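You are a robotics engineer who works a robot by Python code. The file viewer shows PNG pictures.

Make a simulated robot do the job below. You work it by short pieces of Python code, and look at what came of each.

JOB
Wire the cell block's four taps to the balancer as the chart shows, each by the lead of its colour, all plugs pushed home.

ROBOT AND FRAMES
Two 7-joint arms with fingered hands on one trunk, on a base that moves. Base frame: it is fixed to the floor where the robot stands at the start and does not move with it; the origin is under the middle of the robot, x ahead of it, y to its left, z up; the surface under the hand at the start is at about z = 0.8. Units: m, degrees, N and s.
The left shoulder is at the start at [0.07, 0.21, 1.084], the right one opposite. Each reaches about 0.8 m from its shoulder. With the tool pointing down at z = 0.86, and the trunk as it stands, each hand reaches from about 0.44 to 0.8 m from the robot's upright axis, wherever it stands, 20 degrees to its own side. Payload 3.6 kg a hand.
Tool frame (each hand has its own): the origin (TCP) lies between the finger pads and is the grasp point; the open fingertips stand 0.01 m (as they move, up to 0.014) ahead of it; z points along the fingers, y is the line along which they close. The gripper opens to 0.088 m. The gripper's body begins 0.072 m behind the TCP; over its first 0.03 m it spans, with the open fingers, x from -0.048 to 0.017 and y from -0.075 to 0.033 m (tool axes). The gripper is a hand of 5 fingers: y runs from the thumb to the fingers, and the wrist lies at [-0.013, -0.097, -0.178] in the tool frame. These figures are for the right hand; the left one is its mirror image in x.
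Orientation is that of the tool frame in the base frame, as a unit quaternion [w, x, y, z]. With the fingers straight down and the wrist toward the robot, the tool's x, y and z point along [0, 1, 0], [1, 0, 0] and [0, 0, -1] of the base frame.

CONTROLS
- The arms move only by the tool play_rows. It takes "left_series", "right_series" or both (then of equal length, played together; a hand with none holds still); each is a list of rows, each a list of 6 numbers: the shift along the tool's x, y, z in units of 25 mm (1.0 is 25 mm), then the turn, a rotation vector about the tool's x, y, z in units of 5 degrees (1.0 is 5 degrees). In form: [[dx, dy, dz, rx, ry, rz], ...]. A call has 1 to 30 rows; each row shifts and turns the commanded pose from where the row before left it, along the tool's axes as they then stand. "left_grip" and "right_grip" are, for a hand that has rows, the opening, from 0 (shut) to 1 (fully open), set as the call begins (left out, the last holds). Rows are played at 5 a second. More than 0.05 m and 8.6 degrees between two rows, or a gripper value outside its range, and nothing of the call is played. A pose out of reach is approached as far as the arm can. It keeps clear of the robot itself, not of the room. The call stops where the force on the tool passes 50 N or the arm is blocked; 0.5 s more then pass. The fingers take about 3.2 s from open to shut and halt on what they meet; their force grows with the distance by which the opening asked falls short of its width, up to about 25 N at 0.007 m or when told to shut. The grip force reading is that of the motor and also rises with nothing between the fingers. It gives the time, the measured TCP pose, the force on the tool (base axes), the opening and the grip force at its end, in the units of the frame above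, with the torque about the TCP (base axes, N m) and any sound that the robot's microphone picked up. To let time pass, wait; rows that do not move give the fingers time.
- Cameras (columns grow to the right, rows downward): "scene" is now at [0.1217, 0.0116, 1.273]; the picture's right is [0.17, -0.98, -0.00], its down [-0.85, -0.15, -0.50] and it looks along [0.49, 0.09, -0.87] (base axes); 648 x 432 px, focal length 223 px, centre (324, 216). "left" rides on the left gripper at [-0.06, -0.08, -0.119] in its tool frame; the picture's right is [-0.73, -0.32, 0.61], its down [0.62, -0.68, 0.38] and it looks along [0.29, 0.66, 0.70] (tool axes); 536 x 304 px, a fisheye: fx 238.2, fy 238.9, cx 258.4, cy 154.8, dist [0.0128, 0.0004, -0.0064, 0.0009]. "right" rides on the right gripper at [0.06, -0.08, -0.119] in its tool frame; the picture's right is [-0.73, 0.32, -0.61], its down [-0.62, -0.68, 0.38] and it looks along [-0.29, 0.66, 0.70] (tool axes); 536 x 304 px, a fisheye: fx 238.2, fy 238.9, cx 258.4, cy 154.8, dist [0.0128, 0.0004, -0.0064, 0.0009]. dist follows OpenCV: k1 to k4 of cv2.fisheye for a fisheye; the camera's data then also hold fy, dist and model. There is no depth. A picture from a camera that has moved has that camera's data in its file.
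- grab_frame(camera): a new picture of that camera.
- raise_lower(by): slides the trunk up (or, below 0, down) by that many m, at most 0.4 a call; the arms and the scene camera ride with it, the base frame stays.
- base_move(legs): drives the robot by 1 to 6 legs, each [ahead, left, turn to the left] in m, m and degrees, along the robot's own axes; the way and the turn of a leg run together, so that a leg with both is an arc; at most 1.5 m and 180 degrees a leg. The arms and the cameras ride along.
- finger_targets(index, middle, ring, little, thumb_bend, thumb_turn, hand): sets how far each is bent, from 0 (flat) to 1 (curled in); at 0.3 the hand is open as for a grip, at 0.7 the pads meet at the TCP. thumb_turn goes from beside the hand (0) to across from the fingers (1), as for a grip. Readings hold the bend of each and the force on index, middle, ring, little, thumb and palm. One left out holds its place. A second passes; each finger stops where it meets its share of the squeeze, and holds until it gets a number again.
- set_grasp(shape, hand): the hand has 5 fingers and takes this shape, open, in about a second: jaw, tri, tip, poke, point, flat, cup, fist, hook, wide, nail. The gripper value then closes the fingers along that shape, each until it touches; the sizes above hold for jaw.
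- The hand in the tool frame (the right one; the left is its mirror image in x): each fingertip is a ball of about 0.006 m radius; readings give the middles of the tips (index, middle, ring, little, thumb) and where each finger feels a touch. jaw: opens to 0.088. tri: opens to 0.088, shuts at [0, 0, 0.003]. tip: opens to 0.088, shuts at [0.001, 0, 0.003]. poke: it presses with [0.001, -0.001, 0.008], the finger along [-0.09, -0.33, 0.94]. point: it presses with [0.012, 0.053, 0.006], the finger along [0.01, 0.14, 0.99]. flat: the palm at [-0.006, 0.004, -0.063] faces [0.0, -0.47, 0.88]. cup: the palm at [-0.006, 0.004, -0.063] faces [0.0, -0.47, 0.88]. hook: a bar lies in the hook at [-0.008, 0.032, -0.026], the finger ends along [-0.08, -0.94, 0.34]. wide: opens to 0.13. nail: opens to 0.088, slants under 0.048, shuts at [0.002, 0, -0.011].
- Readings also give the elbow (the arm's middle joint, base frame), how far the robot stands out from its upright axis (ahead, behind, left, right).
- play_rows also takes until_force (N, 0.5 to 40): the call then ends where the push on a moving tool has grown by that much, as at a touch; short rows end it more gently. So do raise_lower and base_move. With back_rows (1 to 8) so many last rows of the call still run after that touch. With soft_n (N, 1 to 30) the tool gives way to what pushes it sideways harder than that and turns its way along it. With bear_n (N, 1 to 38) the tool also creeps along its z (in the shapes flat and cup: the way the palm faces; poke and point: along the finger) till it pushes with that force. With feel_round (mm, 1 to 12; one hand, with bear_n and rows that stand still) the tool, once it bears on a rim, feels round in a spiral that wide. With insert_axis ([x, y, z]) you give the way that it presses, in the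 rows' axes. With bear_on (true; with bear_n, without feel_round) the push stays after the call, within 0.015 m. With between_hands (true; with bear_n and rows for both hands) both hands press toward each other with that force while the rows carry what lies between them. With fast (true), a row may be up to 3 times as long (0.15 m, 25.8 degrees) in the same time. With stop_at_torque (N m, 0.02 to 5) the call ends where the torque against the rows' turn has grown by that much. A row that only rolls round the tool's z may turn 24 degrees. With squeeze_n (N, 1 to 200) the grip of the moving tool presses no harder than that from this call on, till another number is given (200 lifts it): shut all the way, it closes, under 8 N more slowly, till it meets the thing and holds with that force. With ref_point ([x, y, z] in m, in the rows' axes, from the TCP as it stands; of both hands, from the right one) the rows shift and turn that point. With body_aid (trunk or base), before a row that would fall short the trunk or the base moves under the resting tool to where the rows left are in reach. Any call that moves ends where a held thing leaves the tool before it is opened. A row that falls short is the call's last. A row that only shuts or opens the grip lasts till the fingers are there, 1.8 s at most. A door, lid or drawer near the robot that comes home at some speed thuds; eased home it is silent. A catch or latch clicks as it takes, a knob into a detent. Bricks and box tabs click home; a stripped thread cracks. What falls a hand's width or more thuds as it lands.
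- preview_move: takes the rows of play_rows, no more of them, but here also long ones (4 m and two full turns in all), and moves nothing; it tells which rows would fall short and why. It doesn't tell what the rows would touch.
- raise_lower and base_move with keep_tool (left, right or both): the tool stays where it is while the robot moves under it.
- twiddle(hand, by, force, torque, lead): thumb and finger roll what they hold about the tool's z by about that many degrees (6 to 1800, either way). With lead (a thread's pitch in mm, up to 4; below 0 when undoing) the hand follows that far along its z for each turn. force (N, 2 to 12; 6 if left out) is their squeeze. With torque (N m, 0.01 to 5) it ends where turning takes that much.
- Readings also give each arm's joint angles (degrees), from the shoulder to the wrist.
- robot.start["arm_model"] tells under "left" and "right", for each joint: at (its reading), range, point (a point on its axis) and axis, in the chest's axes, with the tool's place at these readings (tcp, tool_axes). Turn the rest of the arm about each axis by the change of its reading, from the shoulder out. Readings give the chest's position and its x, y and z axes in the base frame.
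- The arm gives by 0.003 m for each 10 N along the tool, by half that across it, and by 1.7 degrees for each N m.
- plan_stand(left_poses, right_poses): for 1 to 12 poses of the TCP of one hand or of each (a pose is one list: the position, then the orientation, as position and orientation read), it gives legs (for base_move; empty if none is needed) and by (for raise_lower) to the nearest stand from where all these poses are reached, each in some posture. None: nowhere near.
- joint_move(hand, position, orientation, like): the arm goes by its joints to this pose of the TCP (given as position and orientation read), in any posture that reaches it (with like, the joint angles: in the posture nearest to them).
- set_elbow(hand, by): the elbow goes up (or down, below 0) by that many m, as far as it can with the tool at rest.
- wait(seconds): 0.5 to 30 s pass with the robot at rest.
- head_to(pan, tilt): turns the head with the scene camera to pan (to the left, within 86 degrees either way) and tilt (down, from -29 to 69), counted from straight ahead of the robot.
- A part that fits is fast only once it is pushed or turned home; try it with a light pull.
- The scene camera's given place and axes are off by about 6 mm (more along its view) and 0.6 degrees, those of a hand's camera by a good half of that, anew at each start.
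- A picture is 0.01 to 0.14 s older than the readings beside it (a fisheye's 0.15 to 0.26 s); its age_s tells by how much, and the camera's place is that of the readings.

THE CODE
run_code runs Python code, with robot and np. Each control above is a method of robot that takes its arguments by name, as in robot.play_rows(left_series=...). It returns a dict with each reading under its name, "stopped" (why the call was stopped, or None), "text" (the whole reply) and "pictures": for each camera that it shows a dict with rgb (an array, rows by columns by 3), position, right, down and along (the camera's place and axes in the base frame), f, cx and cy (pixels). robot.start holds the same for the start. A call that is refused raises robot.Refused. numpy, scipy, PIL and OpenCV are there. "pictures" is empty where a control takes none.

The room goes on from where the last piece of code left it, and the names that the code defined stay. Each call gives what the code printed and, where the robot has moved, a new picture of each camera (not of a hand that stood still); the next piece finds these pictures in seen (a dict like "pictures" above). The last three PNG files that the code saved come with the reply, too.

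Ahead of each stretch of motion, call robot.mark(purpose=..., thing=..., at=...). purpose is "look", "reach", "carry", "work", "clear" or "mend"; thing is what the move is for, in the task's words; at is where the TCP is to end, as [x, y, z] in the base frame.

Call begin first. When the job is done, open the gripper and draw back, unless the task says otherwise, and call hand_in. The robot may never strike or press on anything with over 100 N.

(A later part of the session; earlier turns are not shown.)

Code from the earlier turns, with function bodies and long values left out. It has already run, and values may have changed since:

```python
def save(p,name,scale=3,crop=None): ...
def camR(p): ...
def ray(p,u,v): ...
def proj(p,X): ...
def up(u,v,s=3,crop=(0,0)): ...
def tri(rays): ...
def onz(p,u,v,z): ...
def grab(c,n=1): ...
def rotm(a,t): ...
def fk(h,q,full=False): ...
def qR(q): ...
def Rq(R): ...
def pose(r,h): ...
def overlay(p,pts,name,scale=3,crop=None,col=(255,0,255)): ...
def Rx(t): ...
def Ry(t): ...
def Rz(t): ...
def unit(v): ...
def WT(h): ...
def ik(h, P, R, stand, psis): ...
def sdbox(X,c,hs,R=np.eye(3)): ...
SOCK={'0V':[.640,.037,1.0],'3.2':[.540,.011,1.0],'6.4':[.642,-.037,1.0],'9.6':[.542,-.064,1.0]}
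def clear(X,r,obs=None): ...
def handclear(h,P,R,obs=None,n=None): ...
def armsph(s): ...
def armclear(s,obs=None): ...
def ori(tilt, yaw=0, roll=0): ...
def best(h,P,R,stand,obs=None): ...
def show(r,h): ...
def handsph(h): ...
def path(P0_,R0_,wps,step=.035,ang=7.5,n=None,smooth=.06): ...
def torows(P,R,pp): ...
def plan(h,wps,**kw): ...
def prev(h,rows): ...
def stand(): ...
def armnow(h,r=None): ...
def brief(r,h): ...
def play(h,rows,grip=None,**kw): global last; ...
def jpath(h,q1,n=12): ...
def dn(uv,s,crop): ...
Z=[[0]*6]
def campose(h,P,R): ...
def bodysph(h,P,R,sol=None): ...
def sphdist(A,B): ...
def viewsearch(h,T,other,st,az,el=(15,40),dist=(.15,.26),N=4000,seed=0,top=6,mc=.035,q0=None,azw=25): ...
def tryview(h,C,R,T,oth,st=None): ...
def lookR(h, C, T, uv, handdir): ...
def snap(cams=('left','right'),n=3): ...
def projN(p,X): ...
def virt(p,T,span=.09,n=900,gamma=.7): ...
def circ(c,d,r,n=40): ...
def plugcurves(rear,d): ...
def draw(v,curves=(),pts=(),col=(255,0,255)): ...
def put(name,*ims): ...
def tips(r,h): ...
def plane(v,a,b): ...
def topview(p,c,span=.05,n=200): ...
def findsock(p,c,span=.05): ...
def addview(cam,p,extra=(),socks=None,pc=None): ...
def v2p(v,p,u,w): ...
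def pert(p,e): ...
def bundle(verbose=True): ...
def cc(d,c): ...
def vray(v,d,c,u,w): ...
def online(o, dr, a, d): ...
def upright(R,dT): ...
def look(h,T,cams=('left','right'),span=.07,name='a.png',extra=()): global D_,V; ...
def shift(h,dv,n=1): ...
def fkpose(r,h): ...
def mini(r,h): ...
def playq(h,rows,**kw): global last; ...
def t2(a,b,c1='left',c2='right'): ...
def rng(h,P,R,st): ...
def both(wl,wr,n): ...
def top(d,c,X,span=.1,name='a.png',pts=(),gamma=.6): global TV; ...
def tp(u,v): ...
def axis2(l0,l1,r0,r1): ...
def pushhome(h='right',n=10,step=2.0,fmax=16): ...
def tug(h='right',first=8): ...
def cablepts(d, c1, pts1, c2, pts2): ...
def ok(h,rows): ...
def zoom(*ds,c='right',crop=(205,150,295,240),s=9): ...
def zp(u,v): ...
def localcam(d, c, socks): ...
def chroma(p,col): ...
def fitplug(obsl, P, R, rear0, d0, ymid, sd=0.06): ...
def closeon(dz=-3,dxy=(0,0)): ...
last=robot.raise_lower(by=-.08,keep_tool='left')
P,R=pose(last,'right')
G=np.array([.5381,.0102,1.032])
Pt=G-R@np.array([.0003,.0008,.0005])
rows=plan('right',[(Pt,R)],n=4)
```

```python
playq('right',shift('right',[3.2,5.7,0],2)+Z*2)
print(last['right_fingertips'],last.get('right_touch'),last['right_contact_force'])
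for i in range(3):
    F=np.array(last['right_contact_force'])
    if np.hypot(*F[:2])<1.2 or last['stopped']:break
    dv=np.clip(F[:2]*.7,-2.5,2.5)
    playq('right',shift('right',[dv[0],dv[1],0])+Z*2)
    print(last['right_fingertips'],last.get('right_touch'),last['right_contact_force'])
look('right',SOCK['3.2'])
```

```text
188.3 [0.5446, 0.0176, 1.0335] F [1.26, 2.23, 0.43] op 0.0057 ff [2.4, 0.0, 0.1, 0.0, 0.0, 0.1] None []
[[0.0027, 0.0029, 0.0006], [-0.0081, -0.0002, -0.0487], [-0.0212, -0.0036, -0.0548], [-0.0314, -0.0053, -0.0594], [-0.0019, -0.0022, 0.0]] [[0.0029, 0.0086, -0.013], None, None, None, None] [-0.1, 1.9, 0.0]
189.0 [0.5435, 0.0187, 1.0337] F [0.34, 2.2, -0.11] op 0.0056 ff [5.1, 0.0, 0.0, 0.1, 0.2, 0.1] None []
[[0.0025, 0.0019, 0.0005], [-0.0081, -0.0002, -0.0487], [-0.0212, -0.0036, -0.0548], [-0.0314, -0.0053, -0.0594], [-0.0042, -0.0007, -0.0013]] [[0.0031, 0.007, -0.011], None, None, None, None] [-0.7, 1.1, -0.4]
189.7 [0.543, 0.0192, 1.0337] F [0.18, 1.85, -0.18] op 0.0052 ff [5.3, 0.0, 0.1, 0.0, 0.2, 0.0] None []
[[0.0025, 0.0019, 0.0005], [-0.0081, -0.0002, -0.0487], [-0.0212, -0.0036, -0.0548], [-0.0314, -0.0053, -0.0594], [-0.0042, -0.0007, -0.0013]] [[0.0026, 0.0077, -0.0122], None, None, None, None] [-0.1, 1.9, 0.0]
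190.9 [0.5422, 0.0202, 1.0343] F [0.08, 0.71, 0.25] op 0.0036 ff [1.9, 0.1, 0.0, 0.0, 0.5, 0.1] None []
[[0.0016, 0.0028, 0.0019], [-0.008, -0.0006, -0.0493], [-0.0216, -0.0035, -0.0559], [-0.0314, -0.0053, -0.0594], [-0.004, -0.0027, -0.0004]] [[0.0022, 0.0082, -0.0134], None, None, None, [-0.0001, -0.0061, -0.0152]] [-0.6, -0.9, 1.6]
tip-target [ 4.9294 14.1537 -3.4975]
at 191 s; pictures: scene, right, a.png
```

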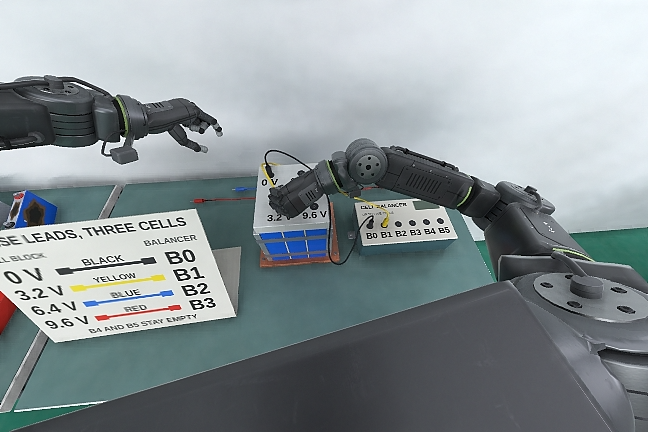

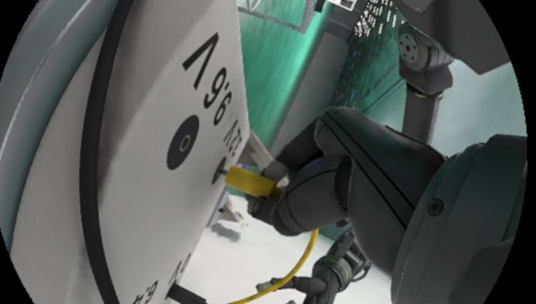

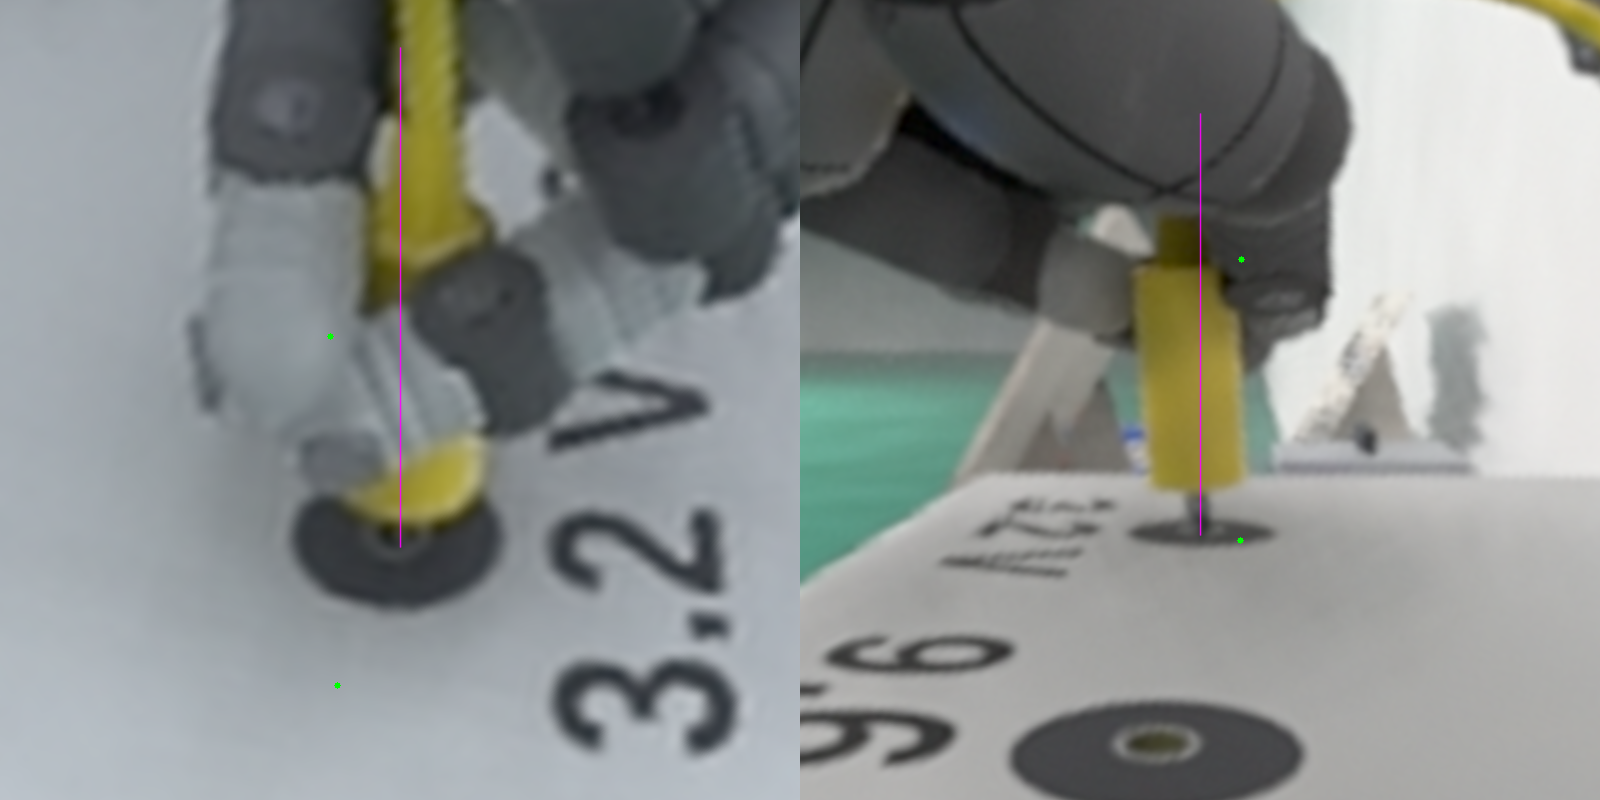

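```python
P,R=pose(last,'right')
Pt=np.array([.5380,.0100,1.049])-R@np.array([.0003,0,.0028])
robot.mark(purpose="mend",thing="yellow lead's plug in the 3.2 V tap",at=[float(x) for x in Pt])
playq('right',Z*2,right_grip=.2)
print(last['right_fingertips'])
rows=plan('right',[(Pt,R)],n=4)
playq('right',rows+Z*2,until_force=3)
print(last['right_fingertips'],tips(last,'right'))
D_=snap();V={c:virt(cc(D_,c),SOCK['3.2']+[0,0,.022],span=.07*(1.5 if c=='right' else 1),n=800) for c in('left','right')}
put('a.png',*[draw(V[c],[np.array([SOCK['3.2'],SOCK['3.2']+[0,0,.055]]),np.array(tips(last,'right'))],tips(last,'right')+[np.mean(tips(last,'right'),0)]) for c in V])
```

```text
192.9 [0.5423, 0.0202, 1.0339] F [0.15, -0.08, 0.36] op 0.0172 ff [0.0, 0.0, 0.1, 0.0, 0.0, 0.0] None []
[[-0.0001, 0.0134, 0.0024], [-0.0069, -0.0043, -0.0399], [-0.021, -0.0072, -0.0468], [-0.0309, -0.0076, -0.0512], [0.0, -0.0145, 0.0026]]
rows 4 hand clearance (0.031, 'block', 15)
194.4 [0.5384, 0.0071, 1.0493] F [-0.64, -0.1, 0.37] op 0.0172 ff [0.0, 0.0, 0.1, 0.0, 0.0, 0.0] None []
[[-0.0001, 0.0134, 0.0024], [-0.0069, -0.0043, -0.0399], [-0.0204, -0.0056, -0.0458], [-0.0309, -0.0076, -0.0512], [0.0, -0.0145, 0.0026]] [array([0.5279, 0.0156, 1.0478]), array([0.5522, 0.002 , 1.0487])]
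at 194 s; pictures: scene, right, a.png
```

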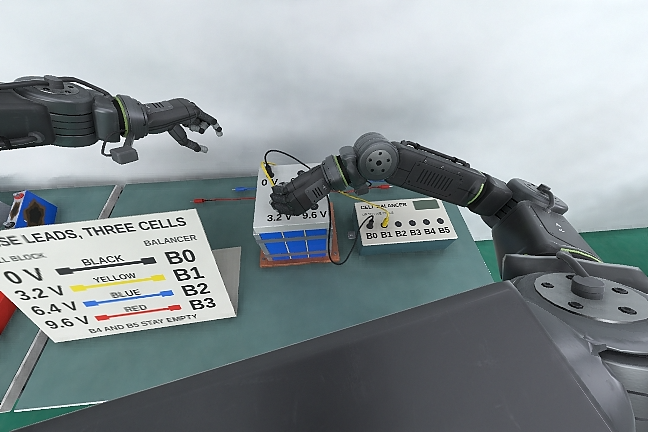

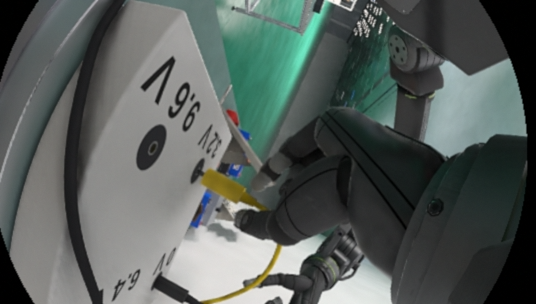

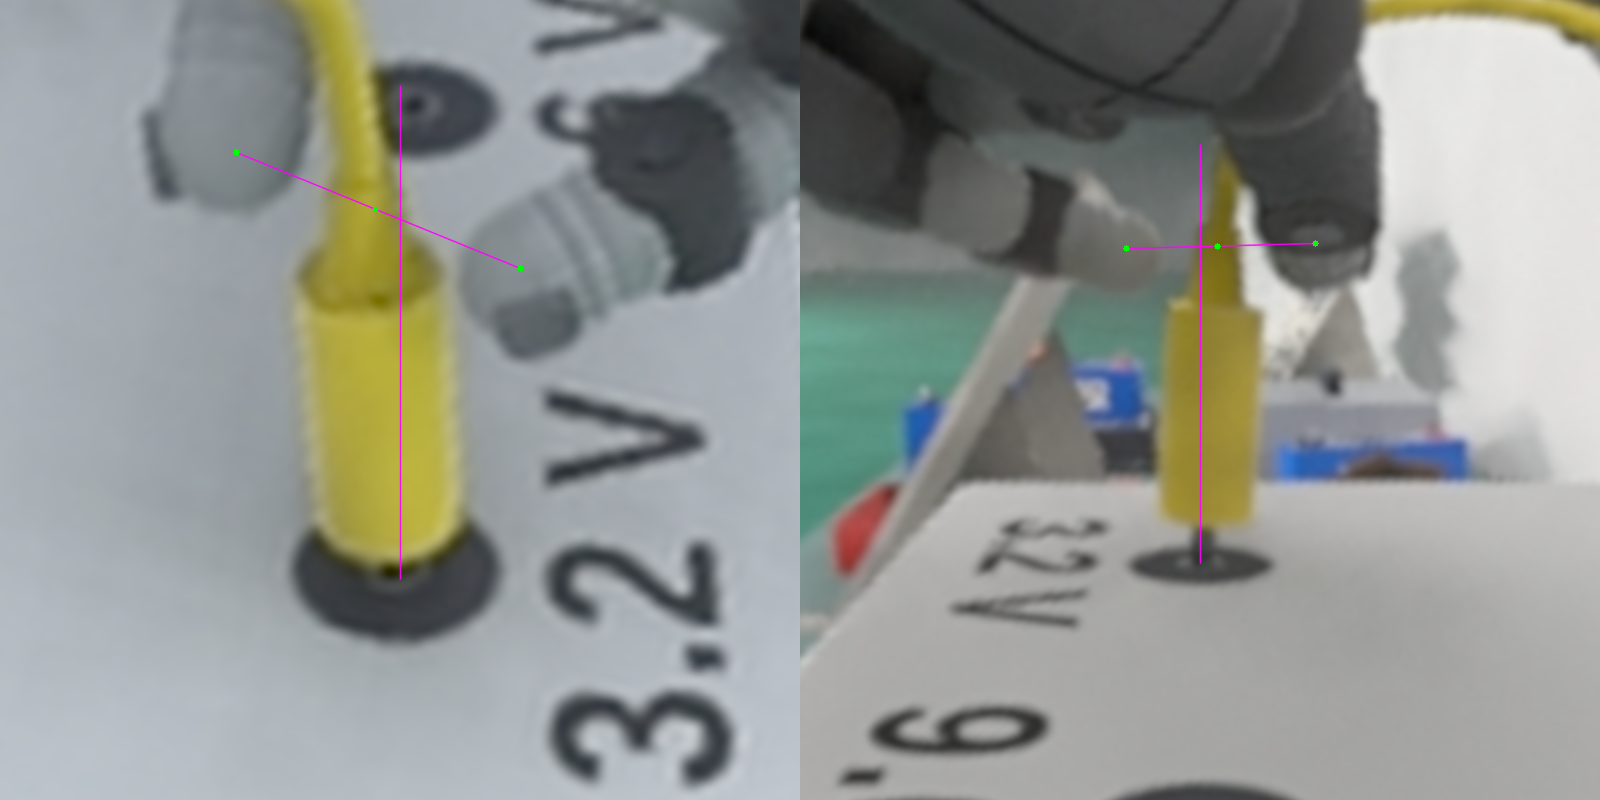

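```python
robot.mark(purpose="work",thing="yellow lead's plug into the 3.2 V tap",at=[0.537,0.008,1.039])
playq('right',Z*2+shift('right',[-1.4,.8,-1],2)+Z,right_grip=.06)
print(last['right_fingertips'],last.get('right_touch'))
playq('right',shift('right',[0,0,-6],3)+Z,until_force=4)
print(last['right_fingertips'],last.get('right_touch'))
def lookt(k,dz=.022):
    global D_,V
    D_=snap();V={c:virt(cc(D_,c),SOCK[k]+[0,0,dz],span=.07*(1.5 if c=='right' else 1),n=800) for c in('left','right')}
    put('a.png',*[draw(V[c],[np.array([SOCK[k],SOCK[k]+[0,0,.055]]),np.array(tips(last,'right'))],tips(last,'right')+[np.mean(tips(last,'right'),0)]) for c in V])
lookt('3.2')
```

```text
196.7 [0.5357, 0.0068, 1.0506] F [-1.0, -0.2, 1.3] op 0.0027 ff [1.5, 0.0, 0.0, 0.0, 1.3, 0.0] None []
[[0.0006, 0.007, 0.003], [-0.0068, -0.0037, -0.0442], [-0.021, -0.0055, -0.0515], [-0.0306, -0.0063, -0.056], [0.0003, -0.0083, 0.0026]] [[0.001, 0.0034, 0.0053], None, None, None, [-0.001, -0.0038, 0.0046]]
198.1 [0.5357, 0.0088, 1.0469] F [-0.9, -0.7, 4.6] op 0.0022 ff [2.9, 0.0, 0.0, 0.0, 1.0, 0.1] stopped in row 4 (right hand): the force on the tool changed by as much as was asked; the commanded pose now lies on the row's line, as far along as the tool got []
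[[0.0008, 0.0071, 0.0043], [-0.0067, -0.0045, -0.0397], [-0.021, -0.0053, -0.0485], [-0.0299, -0.0063, -0.052], [-0.0012, -0.0089, 0.0024]] [[0.0033, 0.0049, 0.006], None, None, None, [-0.0009, -0.0046, 0.0048]]
at 198 s; pictures: scene, right, a.png
```

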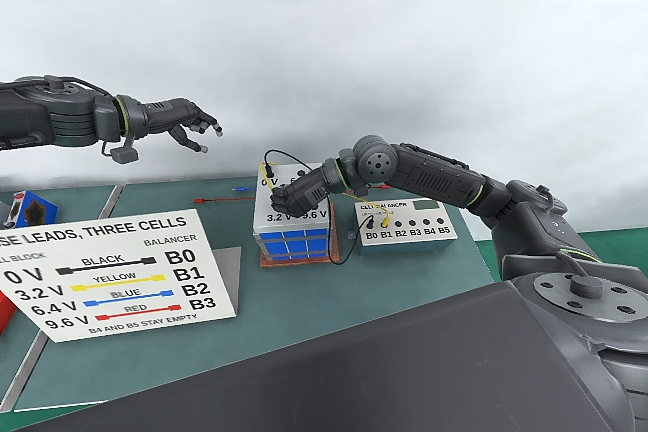

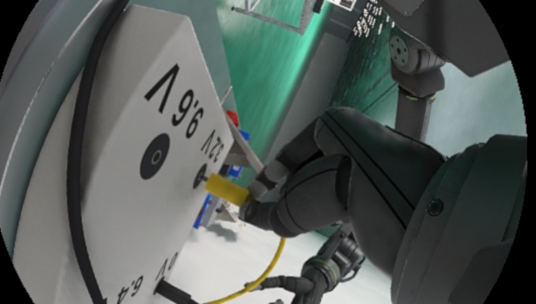

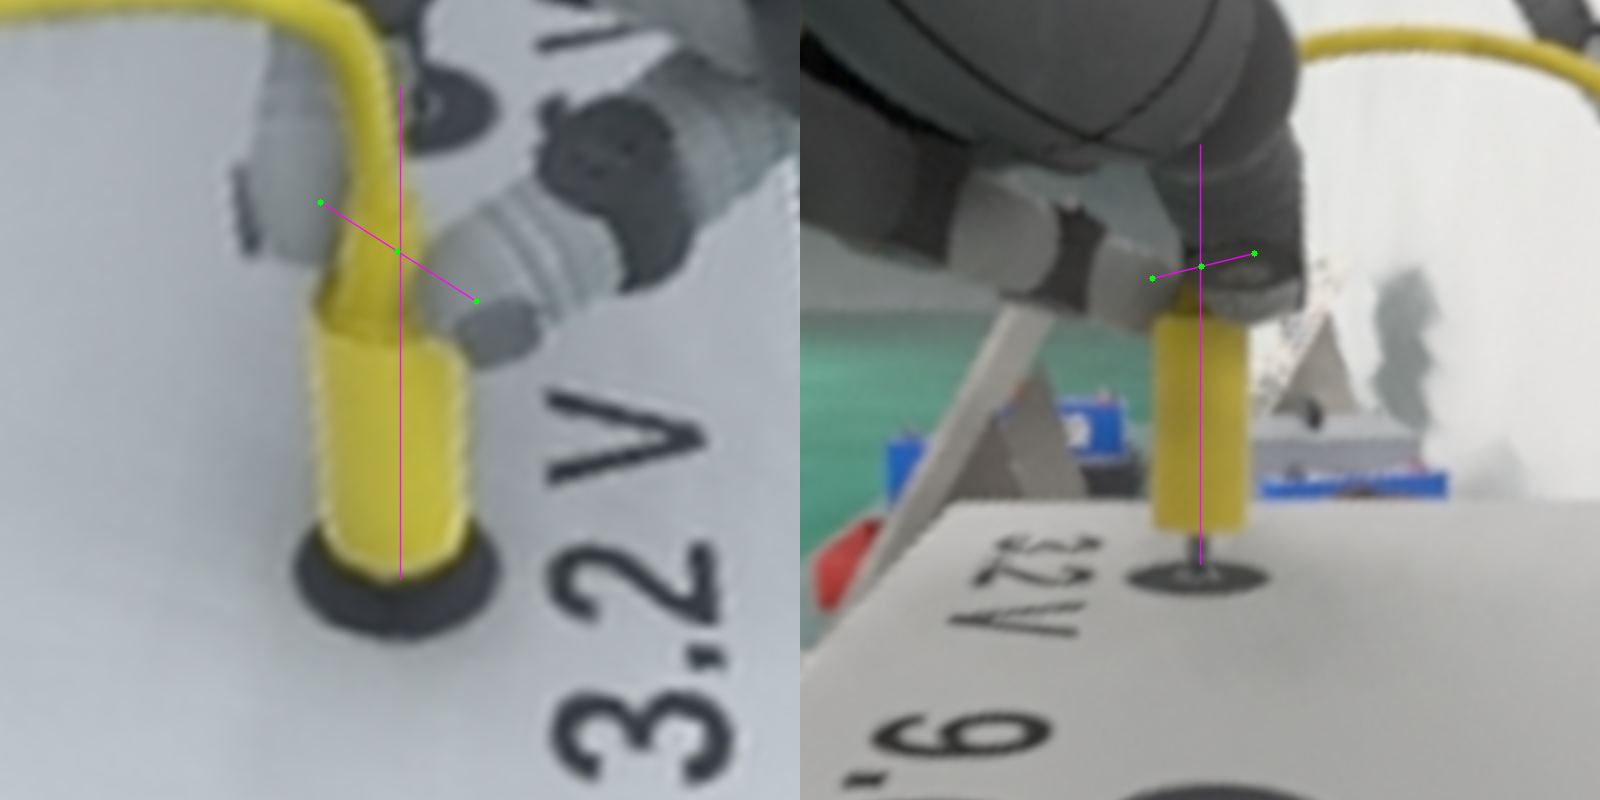

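```python
playq('right',shift('right',[1.3,2.1,.3],2)+Z*2)
print(last['right_fingertips'],last.get('right_touch'))
lookt('3.2')
```

```text
199.0 [0.5362, 0.0086, 1.0477] F [-1.18, -2.05, 2.16] op 0.0022 ff [2.7, 0.0, 0.0, 0.0, 1.5, 0.0] None []
[[0.0008, 0.0071, 0.0043], [-0.0067, -0.0045, -0.0397], [-0.021, -0.0053, -0.0485], [-0.0299, -0.0063, -0.052], [-0.0001, -0.0093, 0.0036]] [[0.0026, 0.004, 0.0066], None, None, None, [0.0005, -0.0037, 0.0055]]
at 199 s; pictures: scene, a.png
```

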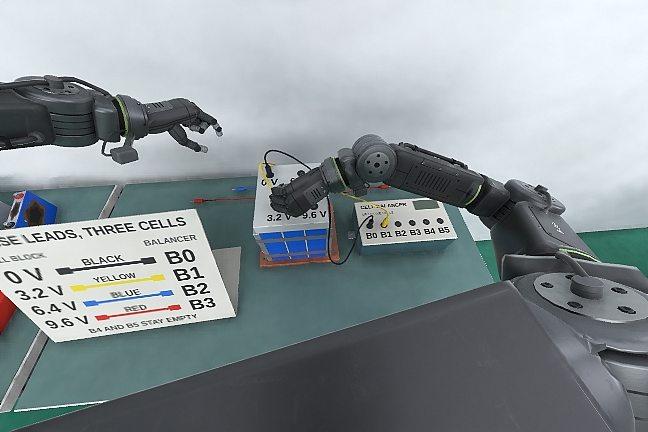

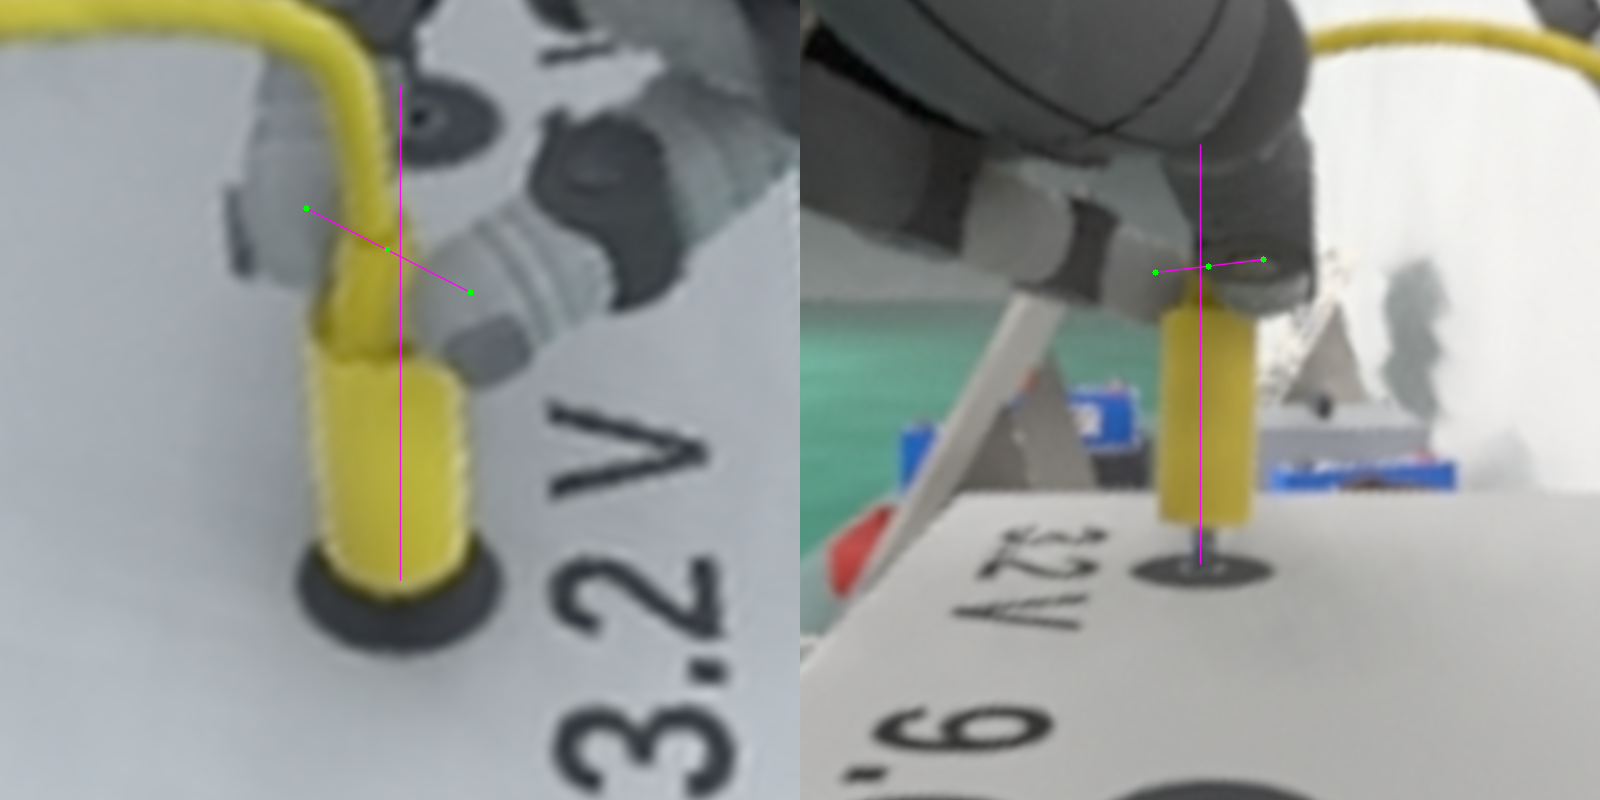

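```python
for i in range(8):
    playq('right',shift('right',[0,0,-2.5])+Z)
    print('    ',last['right_fingertips'][0],last['right_fingertips'][4],last.get('right_touch'))
    if 'snap' in last['text'] or last['stopped'] or last['right_contact_force'][2]>17:break
lookt('3.2')
```

```text
199.5 [0.536, 0.0095, 1.0467] F [-1.8, -2.1, 5.5] op 0.0022 ff [4.7, 0.0, 0.0, 0.0, 1.8, 0.0] None []
     [0.0008, 0.0071, 0.0043] [-0.0001, -0.0093, 0.0036] [[0.003, 0.0056, 0.0061], None, None, None, [0.0001, -0.005, 0.0039]]
200.0 [0.5351, 0.0105, 1.0454] F [-2.2, -2.0, 8.7] op 0.0022 ff [6.8, 0.0, 0.1, 0.0, 2.6, 0.0] None []
     [0.0013, 0.0074, 0.0046] [-0.0012, -0.01, 0.0026] [[0.0032, 0.0051, 0.0048], None, None, None, [0.0003, -0.0042, 0.0044]]
200.6 [0.5354, 0.0092, 1.0408] F [-0.8, -1.4, 6.2] op 0.0022 ff [2.3, 0.1, 0.0, 0.1, 5.5, 0.0] None []
     [0.0005, 0.0087, 0.004] [-0.0046, -0.0101, 0.0028] [[0.0013, 0.0048, 0.0054], None, None, None, [-0.0007, -0.0073, 0.0045]]
201.1 [0.5363, 0.0104, 1.0403] F [-1.3, -2.1, 8.2] op 0.0024 ff [2.4, 0.0, 0.0, 0.0, 6.5, 0.0] None []
     [0.0005, 0.0087, 0.004] [-0.0053, -0.0103, 0.0024] [[0.0015, 0.0052, 0.0055], None, None, None, [-0.0024, -0.0075, 0.0029]]
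201.6 [0.5364, 0.009, 1.0385] F [-0.3, -2.8, 9.4] op 0.0024 ff [2.0, 0.1, 0.1, 0.1, 7.6, 0.0] None []
     [0.0005, 0.0087, 0.004] [-0.0067, -0.0112, 0.0029] [[0.0011, 0.0047, 0.0049], None, None, None, [-0.0034, -0.0089, 0.0031]]
202.3 [0.5373, 0.0109, 1.0329] F [1.2, 0.2, 2.4] op 0.0021 ff [2.0, 0.1, 0.0, 0.1, 2.3, 0.0] None []
     [-0.0002, 0.0099, 0.0041] [-0.0022, -0.0118, 0.0035] [[0.0008, 0.0051, 0.0024], None, None, None, [-0.0011, -0.0063, 0.0017]]
203.2 [0.5359, 0.0101, 1.0291] F [0.5, 0.0, 2.6] op 0.0021 ff [2.0, 0.0, 0.0, 0.0, 2.1, 0.0] None []
     [0.0004, 0.009, 0.0038] [-0.0022, -0.0118, 0.0035] [[0.0014, 0.0053, 0.002], None, None, None, [-0.0014, -0.0066, 0.0006]]
203.7 [0.5375, 0.0098, 1.0267] F [0.2, 0.1, 2.6] op 0.0018 ff [1.9, 0.0, 0.0, 0.0, 1.9, 0.0] None []
     [0.0012, 0.0083, 0.0046] [-0.0022, -0.0118, 0.0035] [[0.0009, 0.0048, 0.0026], None, None, None, [-0.0009, -0.0069, 0.0014]]
at 204 s; pictures: scene, right, a.png
```

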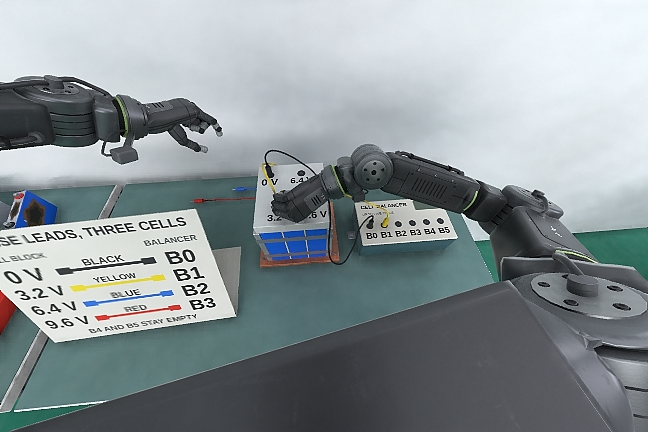

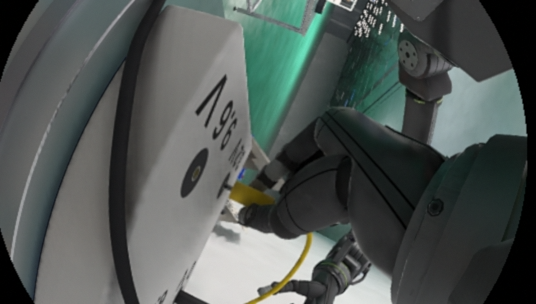

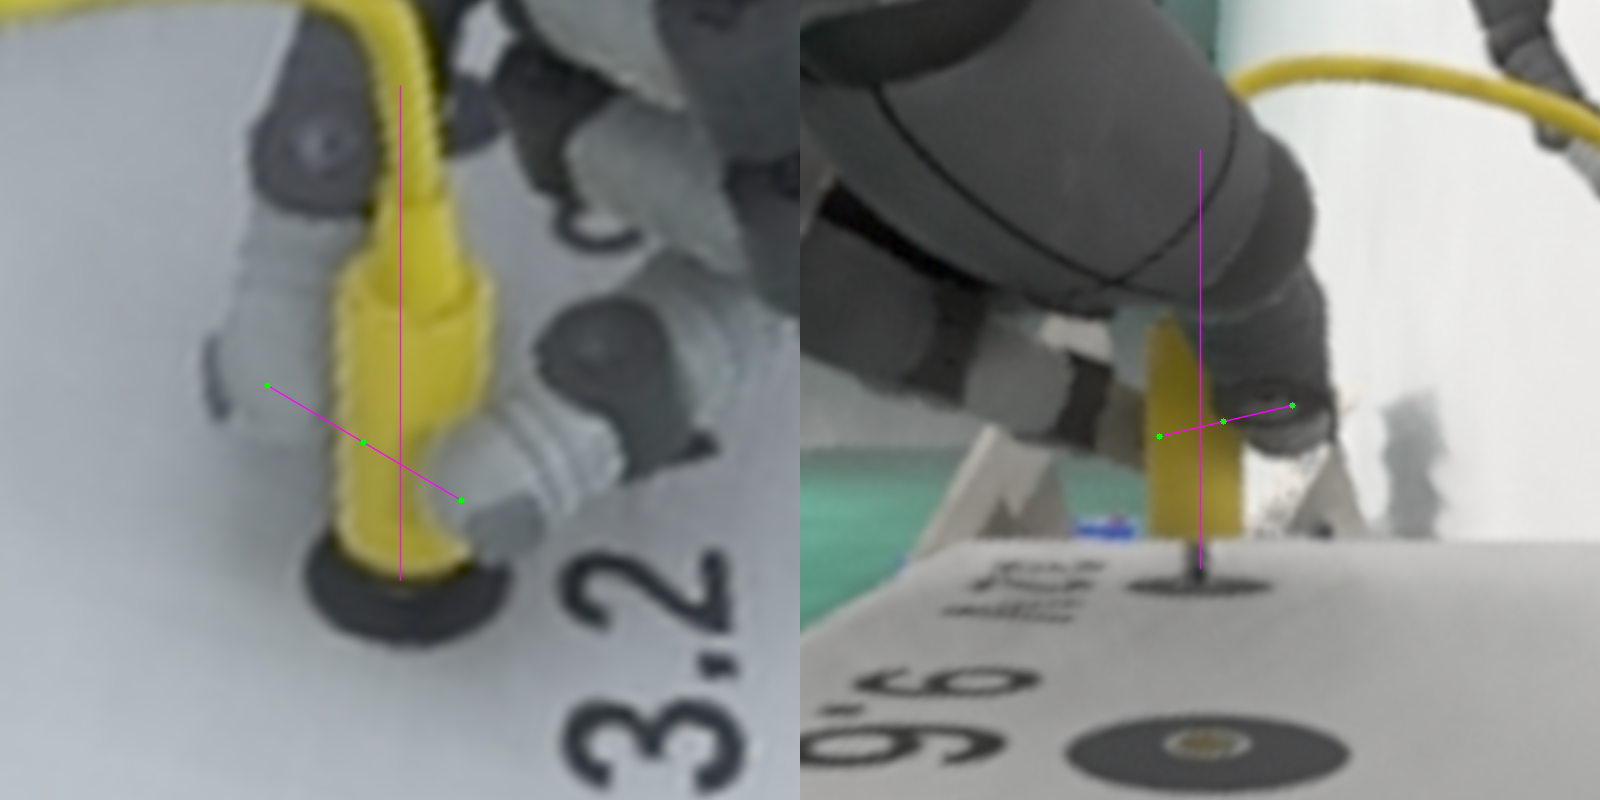

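```python
robot.mark(purpose="mend",thing="yellow lead's plug in the 3.2 V tap",at=[0.5368,0.0073,1.029])
playq('right',Z+shift('right',[0,-2.7,3.5],2)+Z*2,right_grip=.17)
print('    ',last['right_fingertips'][0],last['right_fingertips'][4],last.get('right_touch'))
lookt('3.2')
P,R=pose(last,'right');print(np.mean(tips(last,'right'),0))
print(findsock(cc(D_,'left'),SOCK['6.4']),findsock(cc(D_,'right'),SOCK['9.6']))
```

```text
205.6 [0.5377, 0.0077, 1.0304] F [-0.14, 0.31, 0.47] op 0.0166 ff [0.1, 0.0, 0.0, 0.0, 0.0, 0.0] None []
     [0.0006, 0.0142, 0.0035] [0.0001, -0.0149, 0.0021] None
[0.5392 0.0095 1.0289]
None (array([ 0.5394, -0.064 ,  1.0062]), array([194.1696, 171.8887]), 18.7, 19.2)
at 206 s; pictures: scene, right, a.png
```

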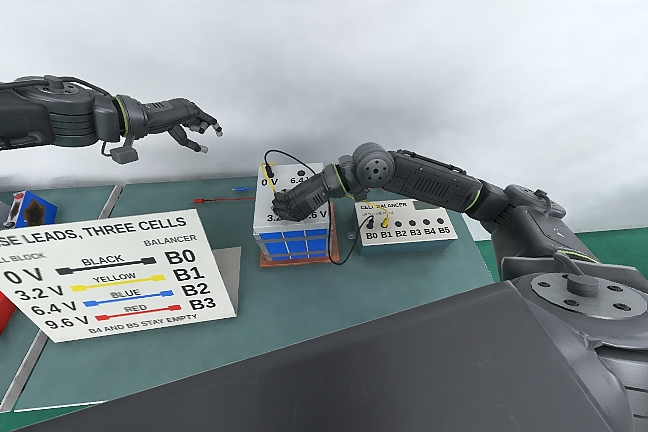

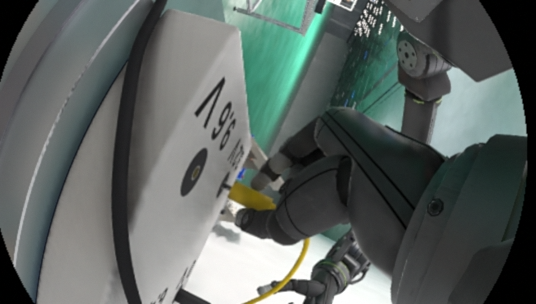

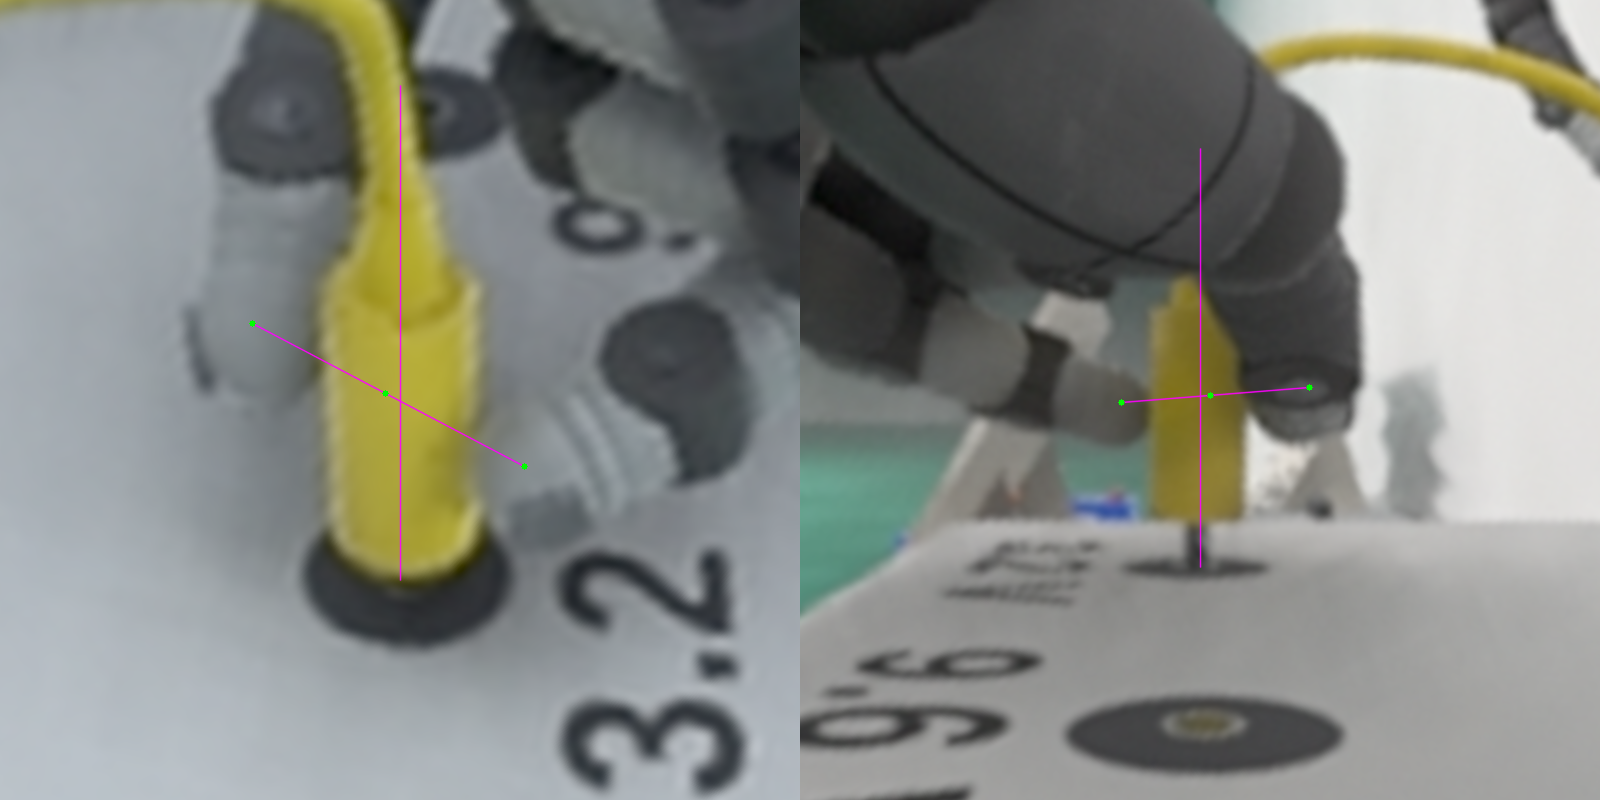

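```python
playq('right',shift('right',[-1.2,.2,0])+Z*3,right_grip=0)
def ft(): print('    ',last['right_fingertips'][0],last['right_fingertips'][4],[t for t in last.get('right_touch',[]) if t],last['right_contact_force'])
ft()
```

```text
207.0 [0.537, 0.0081, 1.0308] F [0.09, 0.37, 0.8] op 0.0072 ff [24.7, 0.0, 0.1, 0.0, 24.4, 0.0] None []
     [0.0017, 0.0092, 0.003] [0.0001, -0.0095, 0.0023] [[0.0007, 0.0074, 0.003], [0.0, -0.0057, 0.0024]] [0.0, 0.1, 1.0]
at 207 s; pictures: scene, right
```

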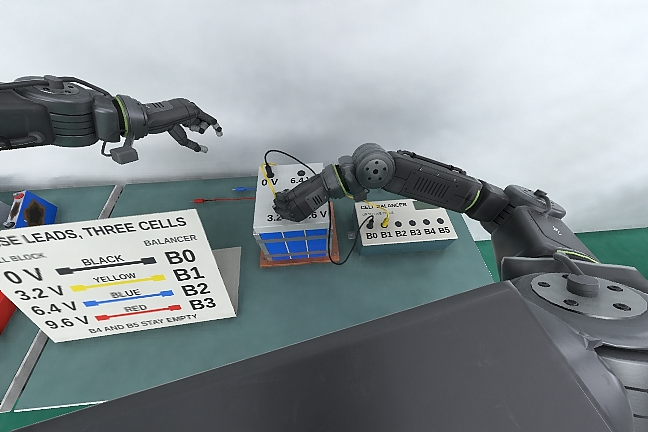

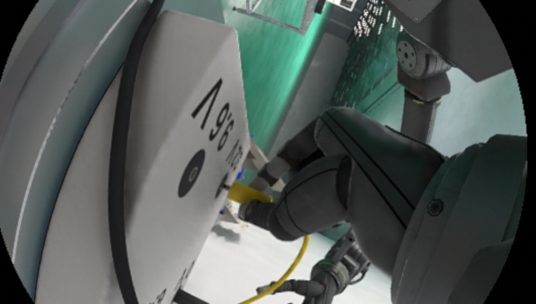

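```python
robot.mark(purpose="work",thing="yellow lead's plug into the 3.2 V tap",at=[0.537,0.008,1.022])
def push2(first=8,step=3,n=6,fmax=20,zmin=0):
    playq('right',shift('right',[0,0,-first],3)+Z);ft()
    for i in range(n):
        if 'snap' in last['text']:return True
        if last['stopped'] or last['right_contact_force'][2]>fmax or last['right_position'][2]<zmin:return False
        playq('right',shift('right',[0,0,-step])+Z);ft()
    return 'snap' in last['text']
print(push2(zmin=1.017))
lookt('3.2')
```

```text
208.0 [0.5347, 0.0084, 1.0256] F [1.0, -0.3, 13.0] op 0.0071 ff [23.8, 0.1, 0.0, 0.0, 25.2, 0.1] None []
     [0.0017, 0.0092, 0.003] [-0.0015, -0.009, 0.0022] [[0.0008, 0.0068, 0.0026], [-0.002, -0.0059, 0.0022]] [1.0, -0.3, 13.0]
208.6 [0.5342, 0.0092, 1.0247] F [1.4, 1.0, 18.0] op 0.0071 ff [23.5, 0.0, 0.0, 0.0, 25.3, 0.0] None []
     [0.0017, 0.0092, 0.003] [-0.0031, -0.0092, 0.0007] [[0.0011, 0.0068, 0.0032], [-0.0025, -0.0066, 0.0007]] [1.4, 1.0, 18.0]
209.1 [0.5346, 0.007, 1.0223] F [1.0, -0.2, 18.1] op 0.0072 ff [23.3, 0.1, 0.1, 0.0, 25.2, 0.0] None []
     [0.0017, 0.0092, 0.003] [-0.0058, -0.0088, 0.001] [[0.0015, 0.0058, 0.0034], [-0.0065, -0.0061, 0.0008]] [1.0, -0.2, 18.1]
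209.7 [0.5355, 0.0063, 1.0209] F [0.3, -0.5, 20.6] op 0.0071 ff [22.6, 0.1, 0.1, 0.0, 25.2, 0.0] None []
     [0.0017, 0.0092, 0.003] [-0.0077, -0.009, 0.0012] [[0.0014, 0.0066, 0.0029], [-0.0081, -0.0062, 0.002]] [0.3, -0.5, 20.6]
False
at 210 s; pictures: scene, right, a.png
```

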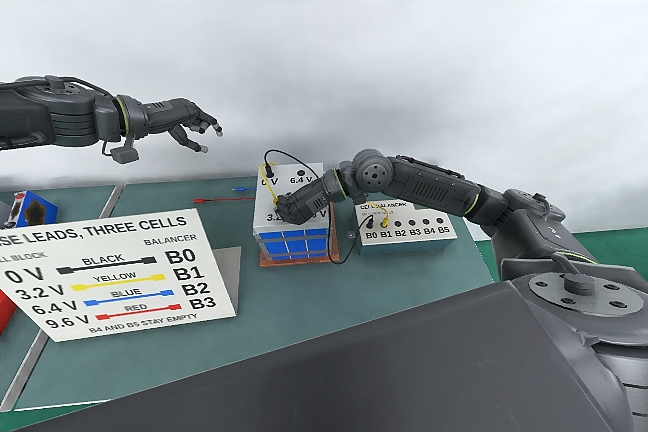

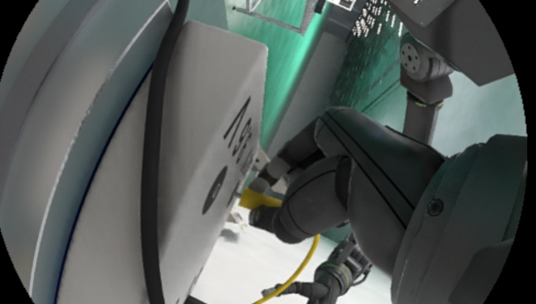

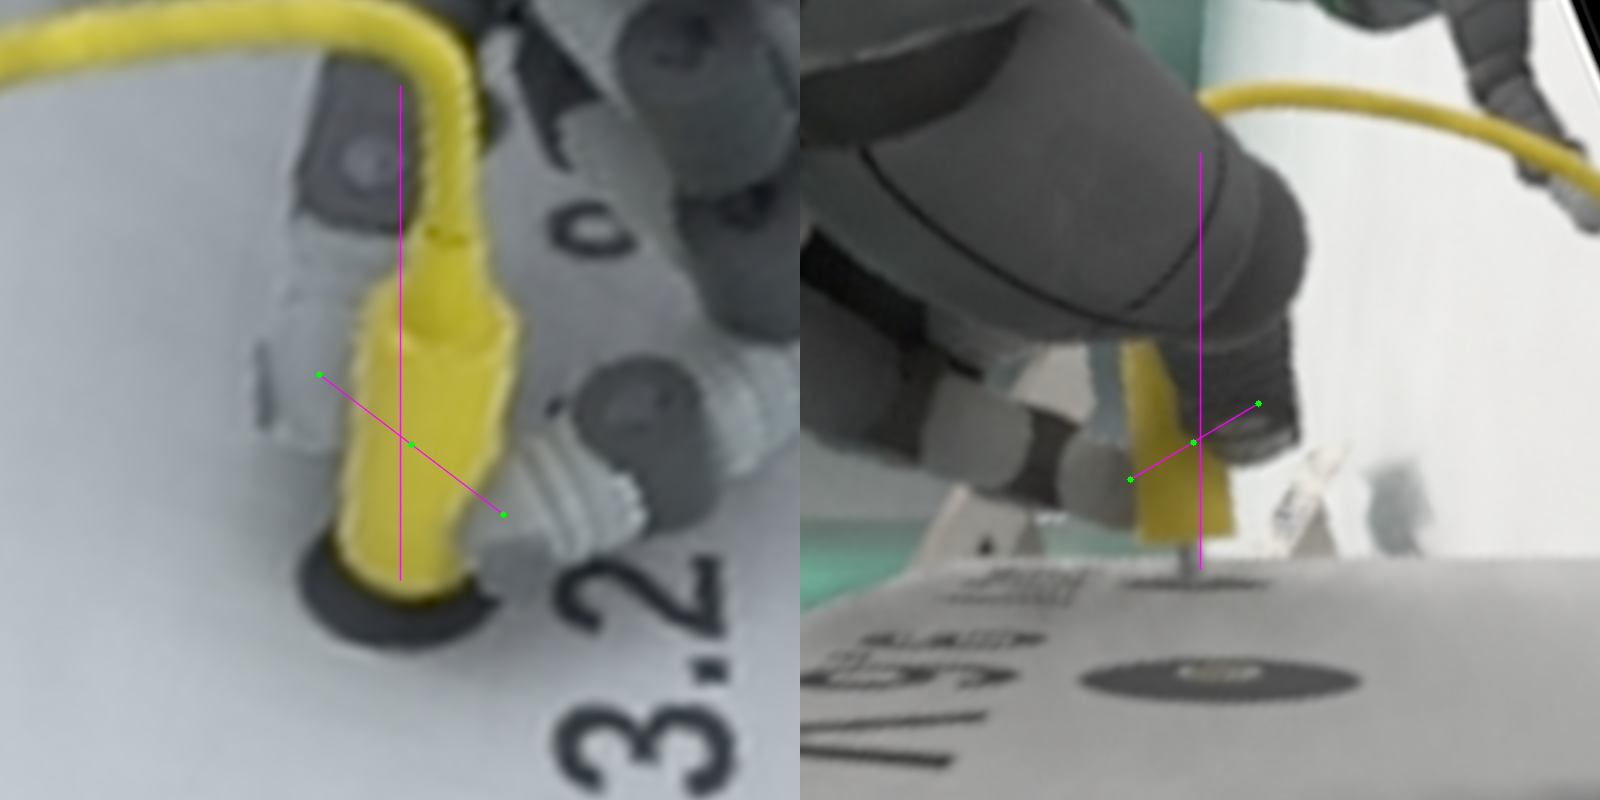

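```python
print(last['right_moment'],handclear('right',*pose(last,'right')))
for i in range(4):
    playq('right',shift('right',[1.75,-1.0,.3])+Z);ft()
    if 'snap' in last['text'] or last['stopped']:break
print(last['right_moment'])
lookt('3.2')
```

```text
[0.15, 0.15, -0.03] (0.014, 'block', 15)
210.3 [0.5358, 0.0062, 1.0206] F [-2.7, 1.1, 20.2] op 0.0071 ff [24.4, 0.0, 0.1, 0.1, 23.9, 0.0] None []
     [0.0017, 0.0092, 0.003] [-0.0077, -0.009, 0.0012] [[0.0002, 0.0064, 0.0033], [-0.008, -0.0059, 0.0011]] [-2.7, 1.1, 20.2]
210.7 [0.5345, 0.0074, 1.0203] F [-5.2, 1.0, 17.6] op 0.0072 ff [26.4, 0.0, 0.0, 0.0, 22.6, 0.1] None []
     [0.0012, 0.0106, 0.0036] [-0.008, -0.008, -0.0005] [[-0.0011, 0.0066, 0.0032], [-0.0083, -0.005, -0.0006]] [-5.2, 1.0, 17.6]
211.9 [0.5371, 0.0065, 1.0181] F [-7.8, 1.6, 6.4] op 0.0075 ff [27.6, 0.0, 0.1, 0.0, 20.9, 0.0] None ['heard: snap']
     [0.0001, 0.0122, 0.0025] [-0.0058, -0.008, 0.001] [[0.0004, 0.0083, 0.0027], [-0.0061, -0.005, 0.0011]] [-7.8, 1.6, 6.4]
[0.06, 0.1, 0.05]
at 212 s; pictures: scene, right, a.png
```

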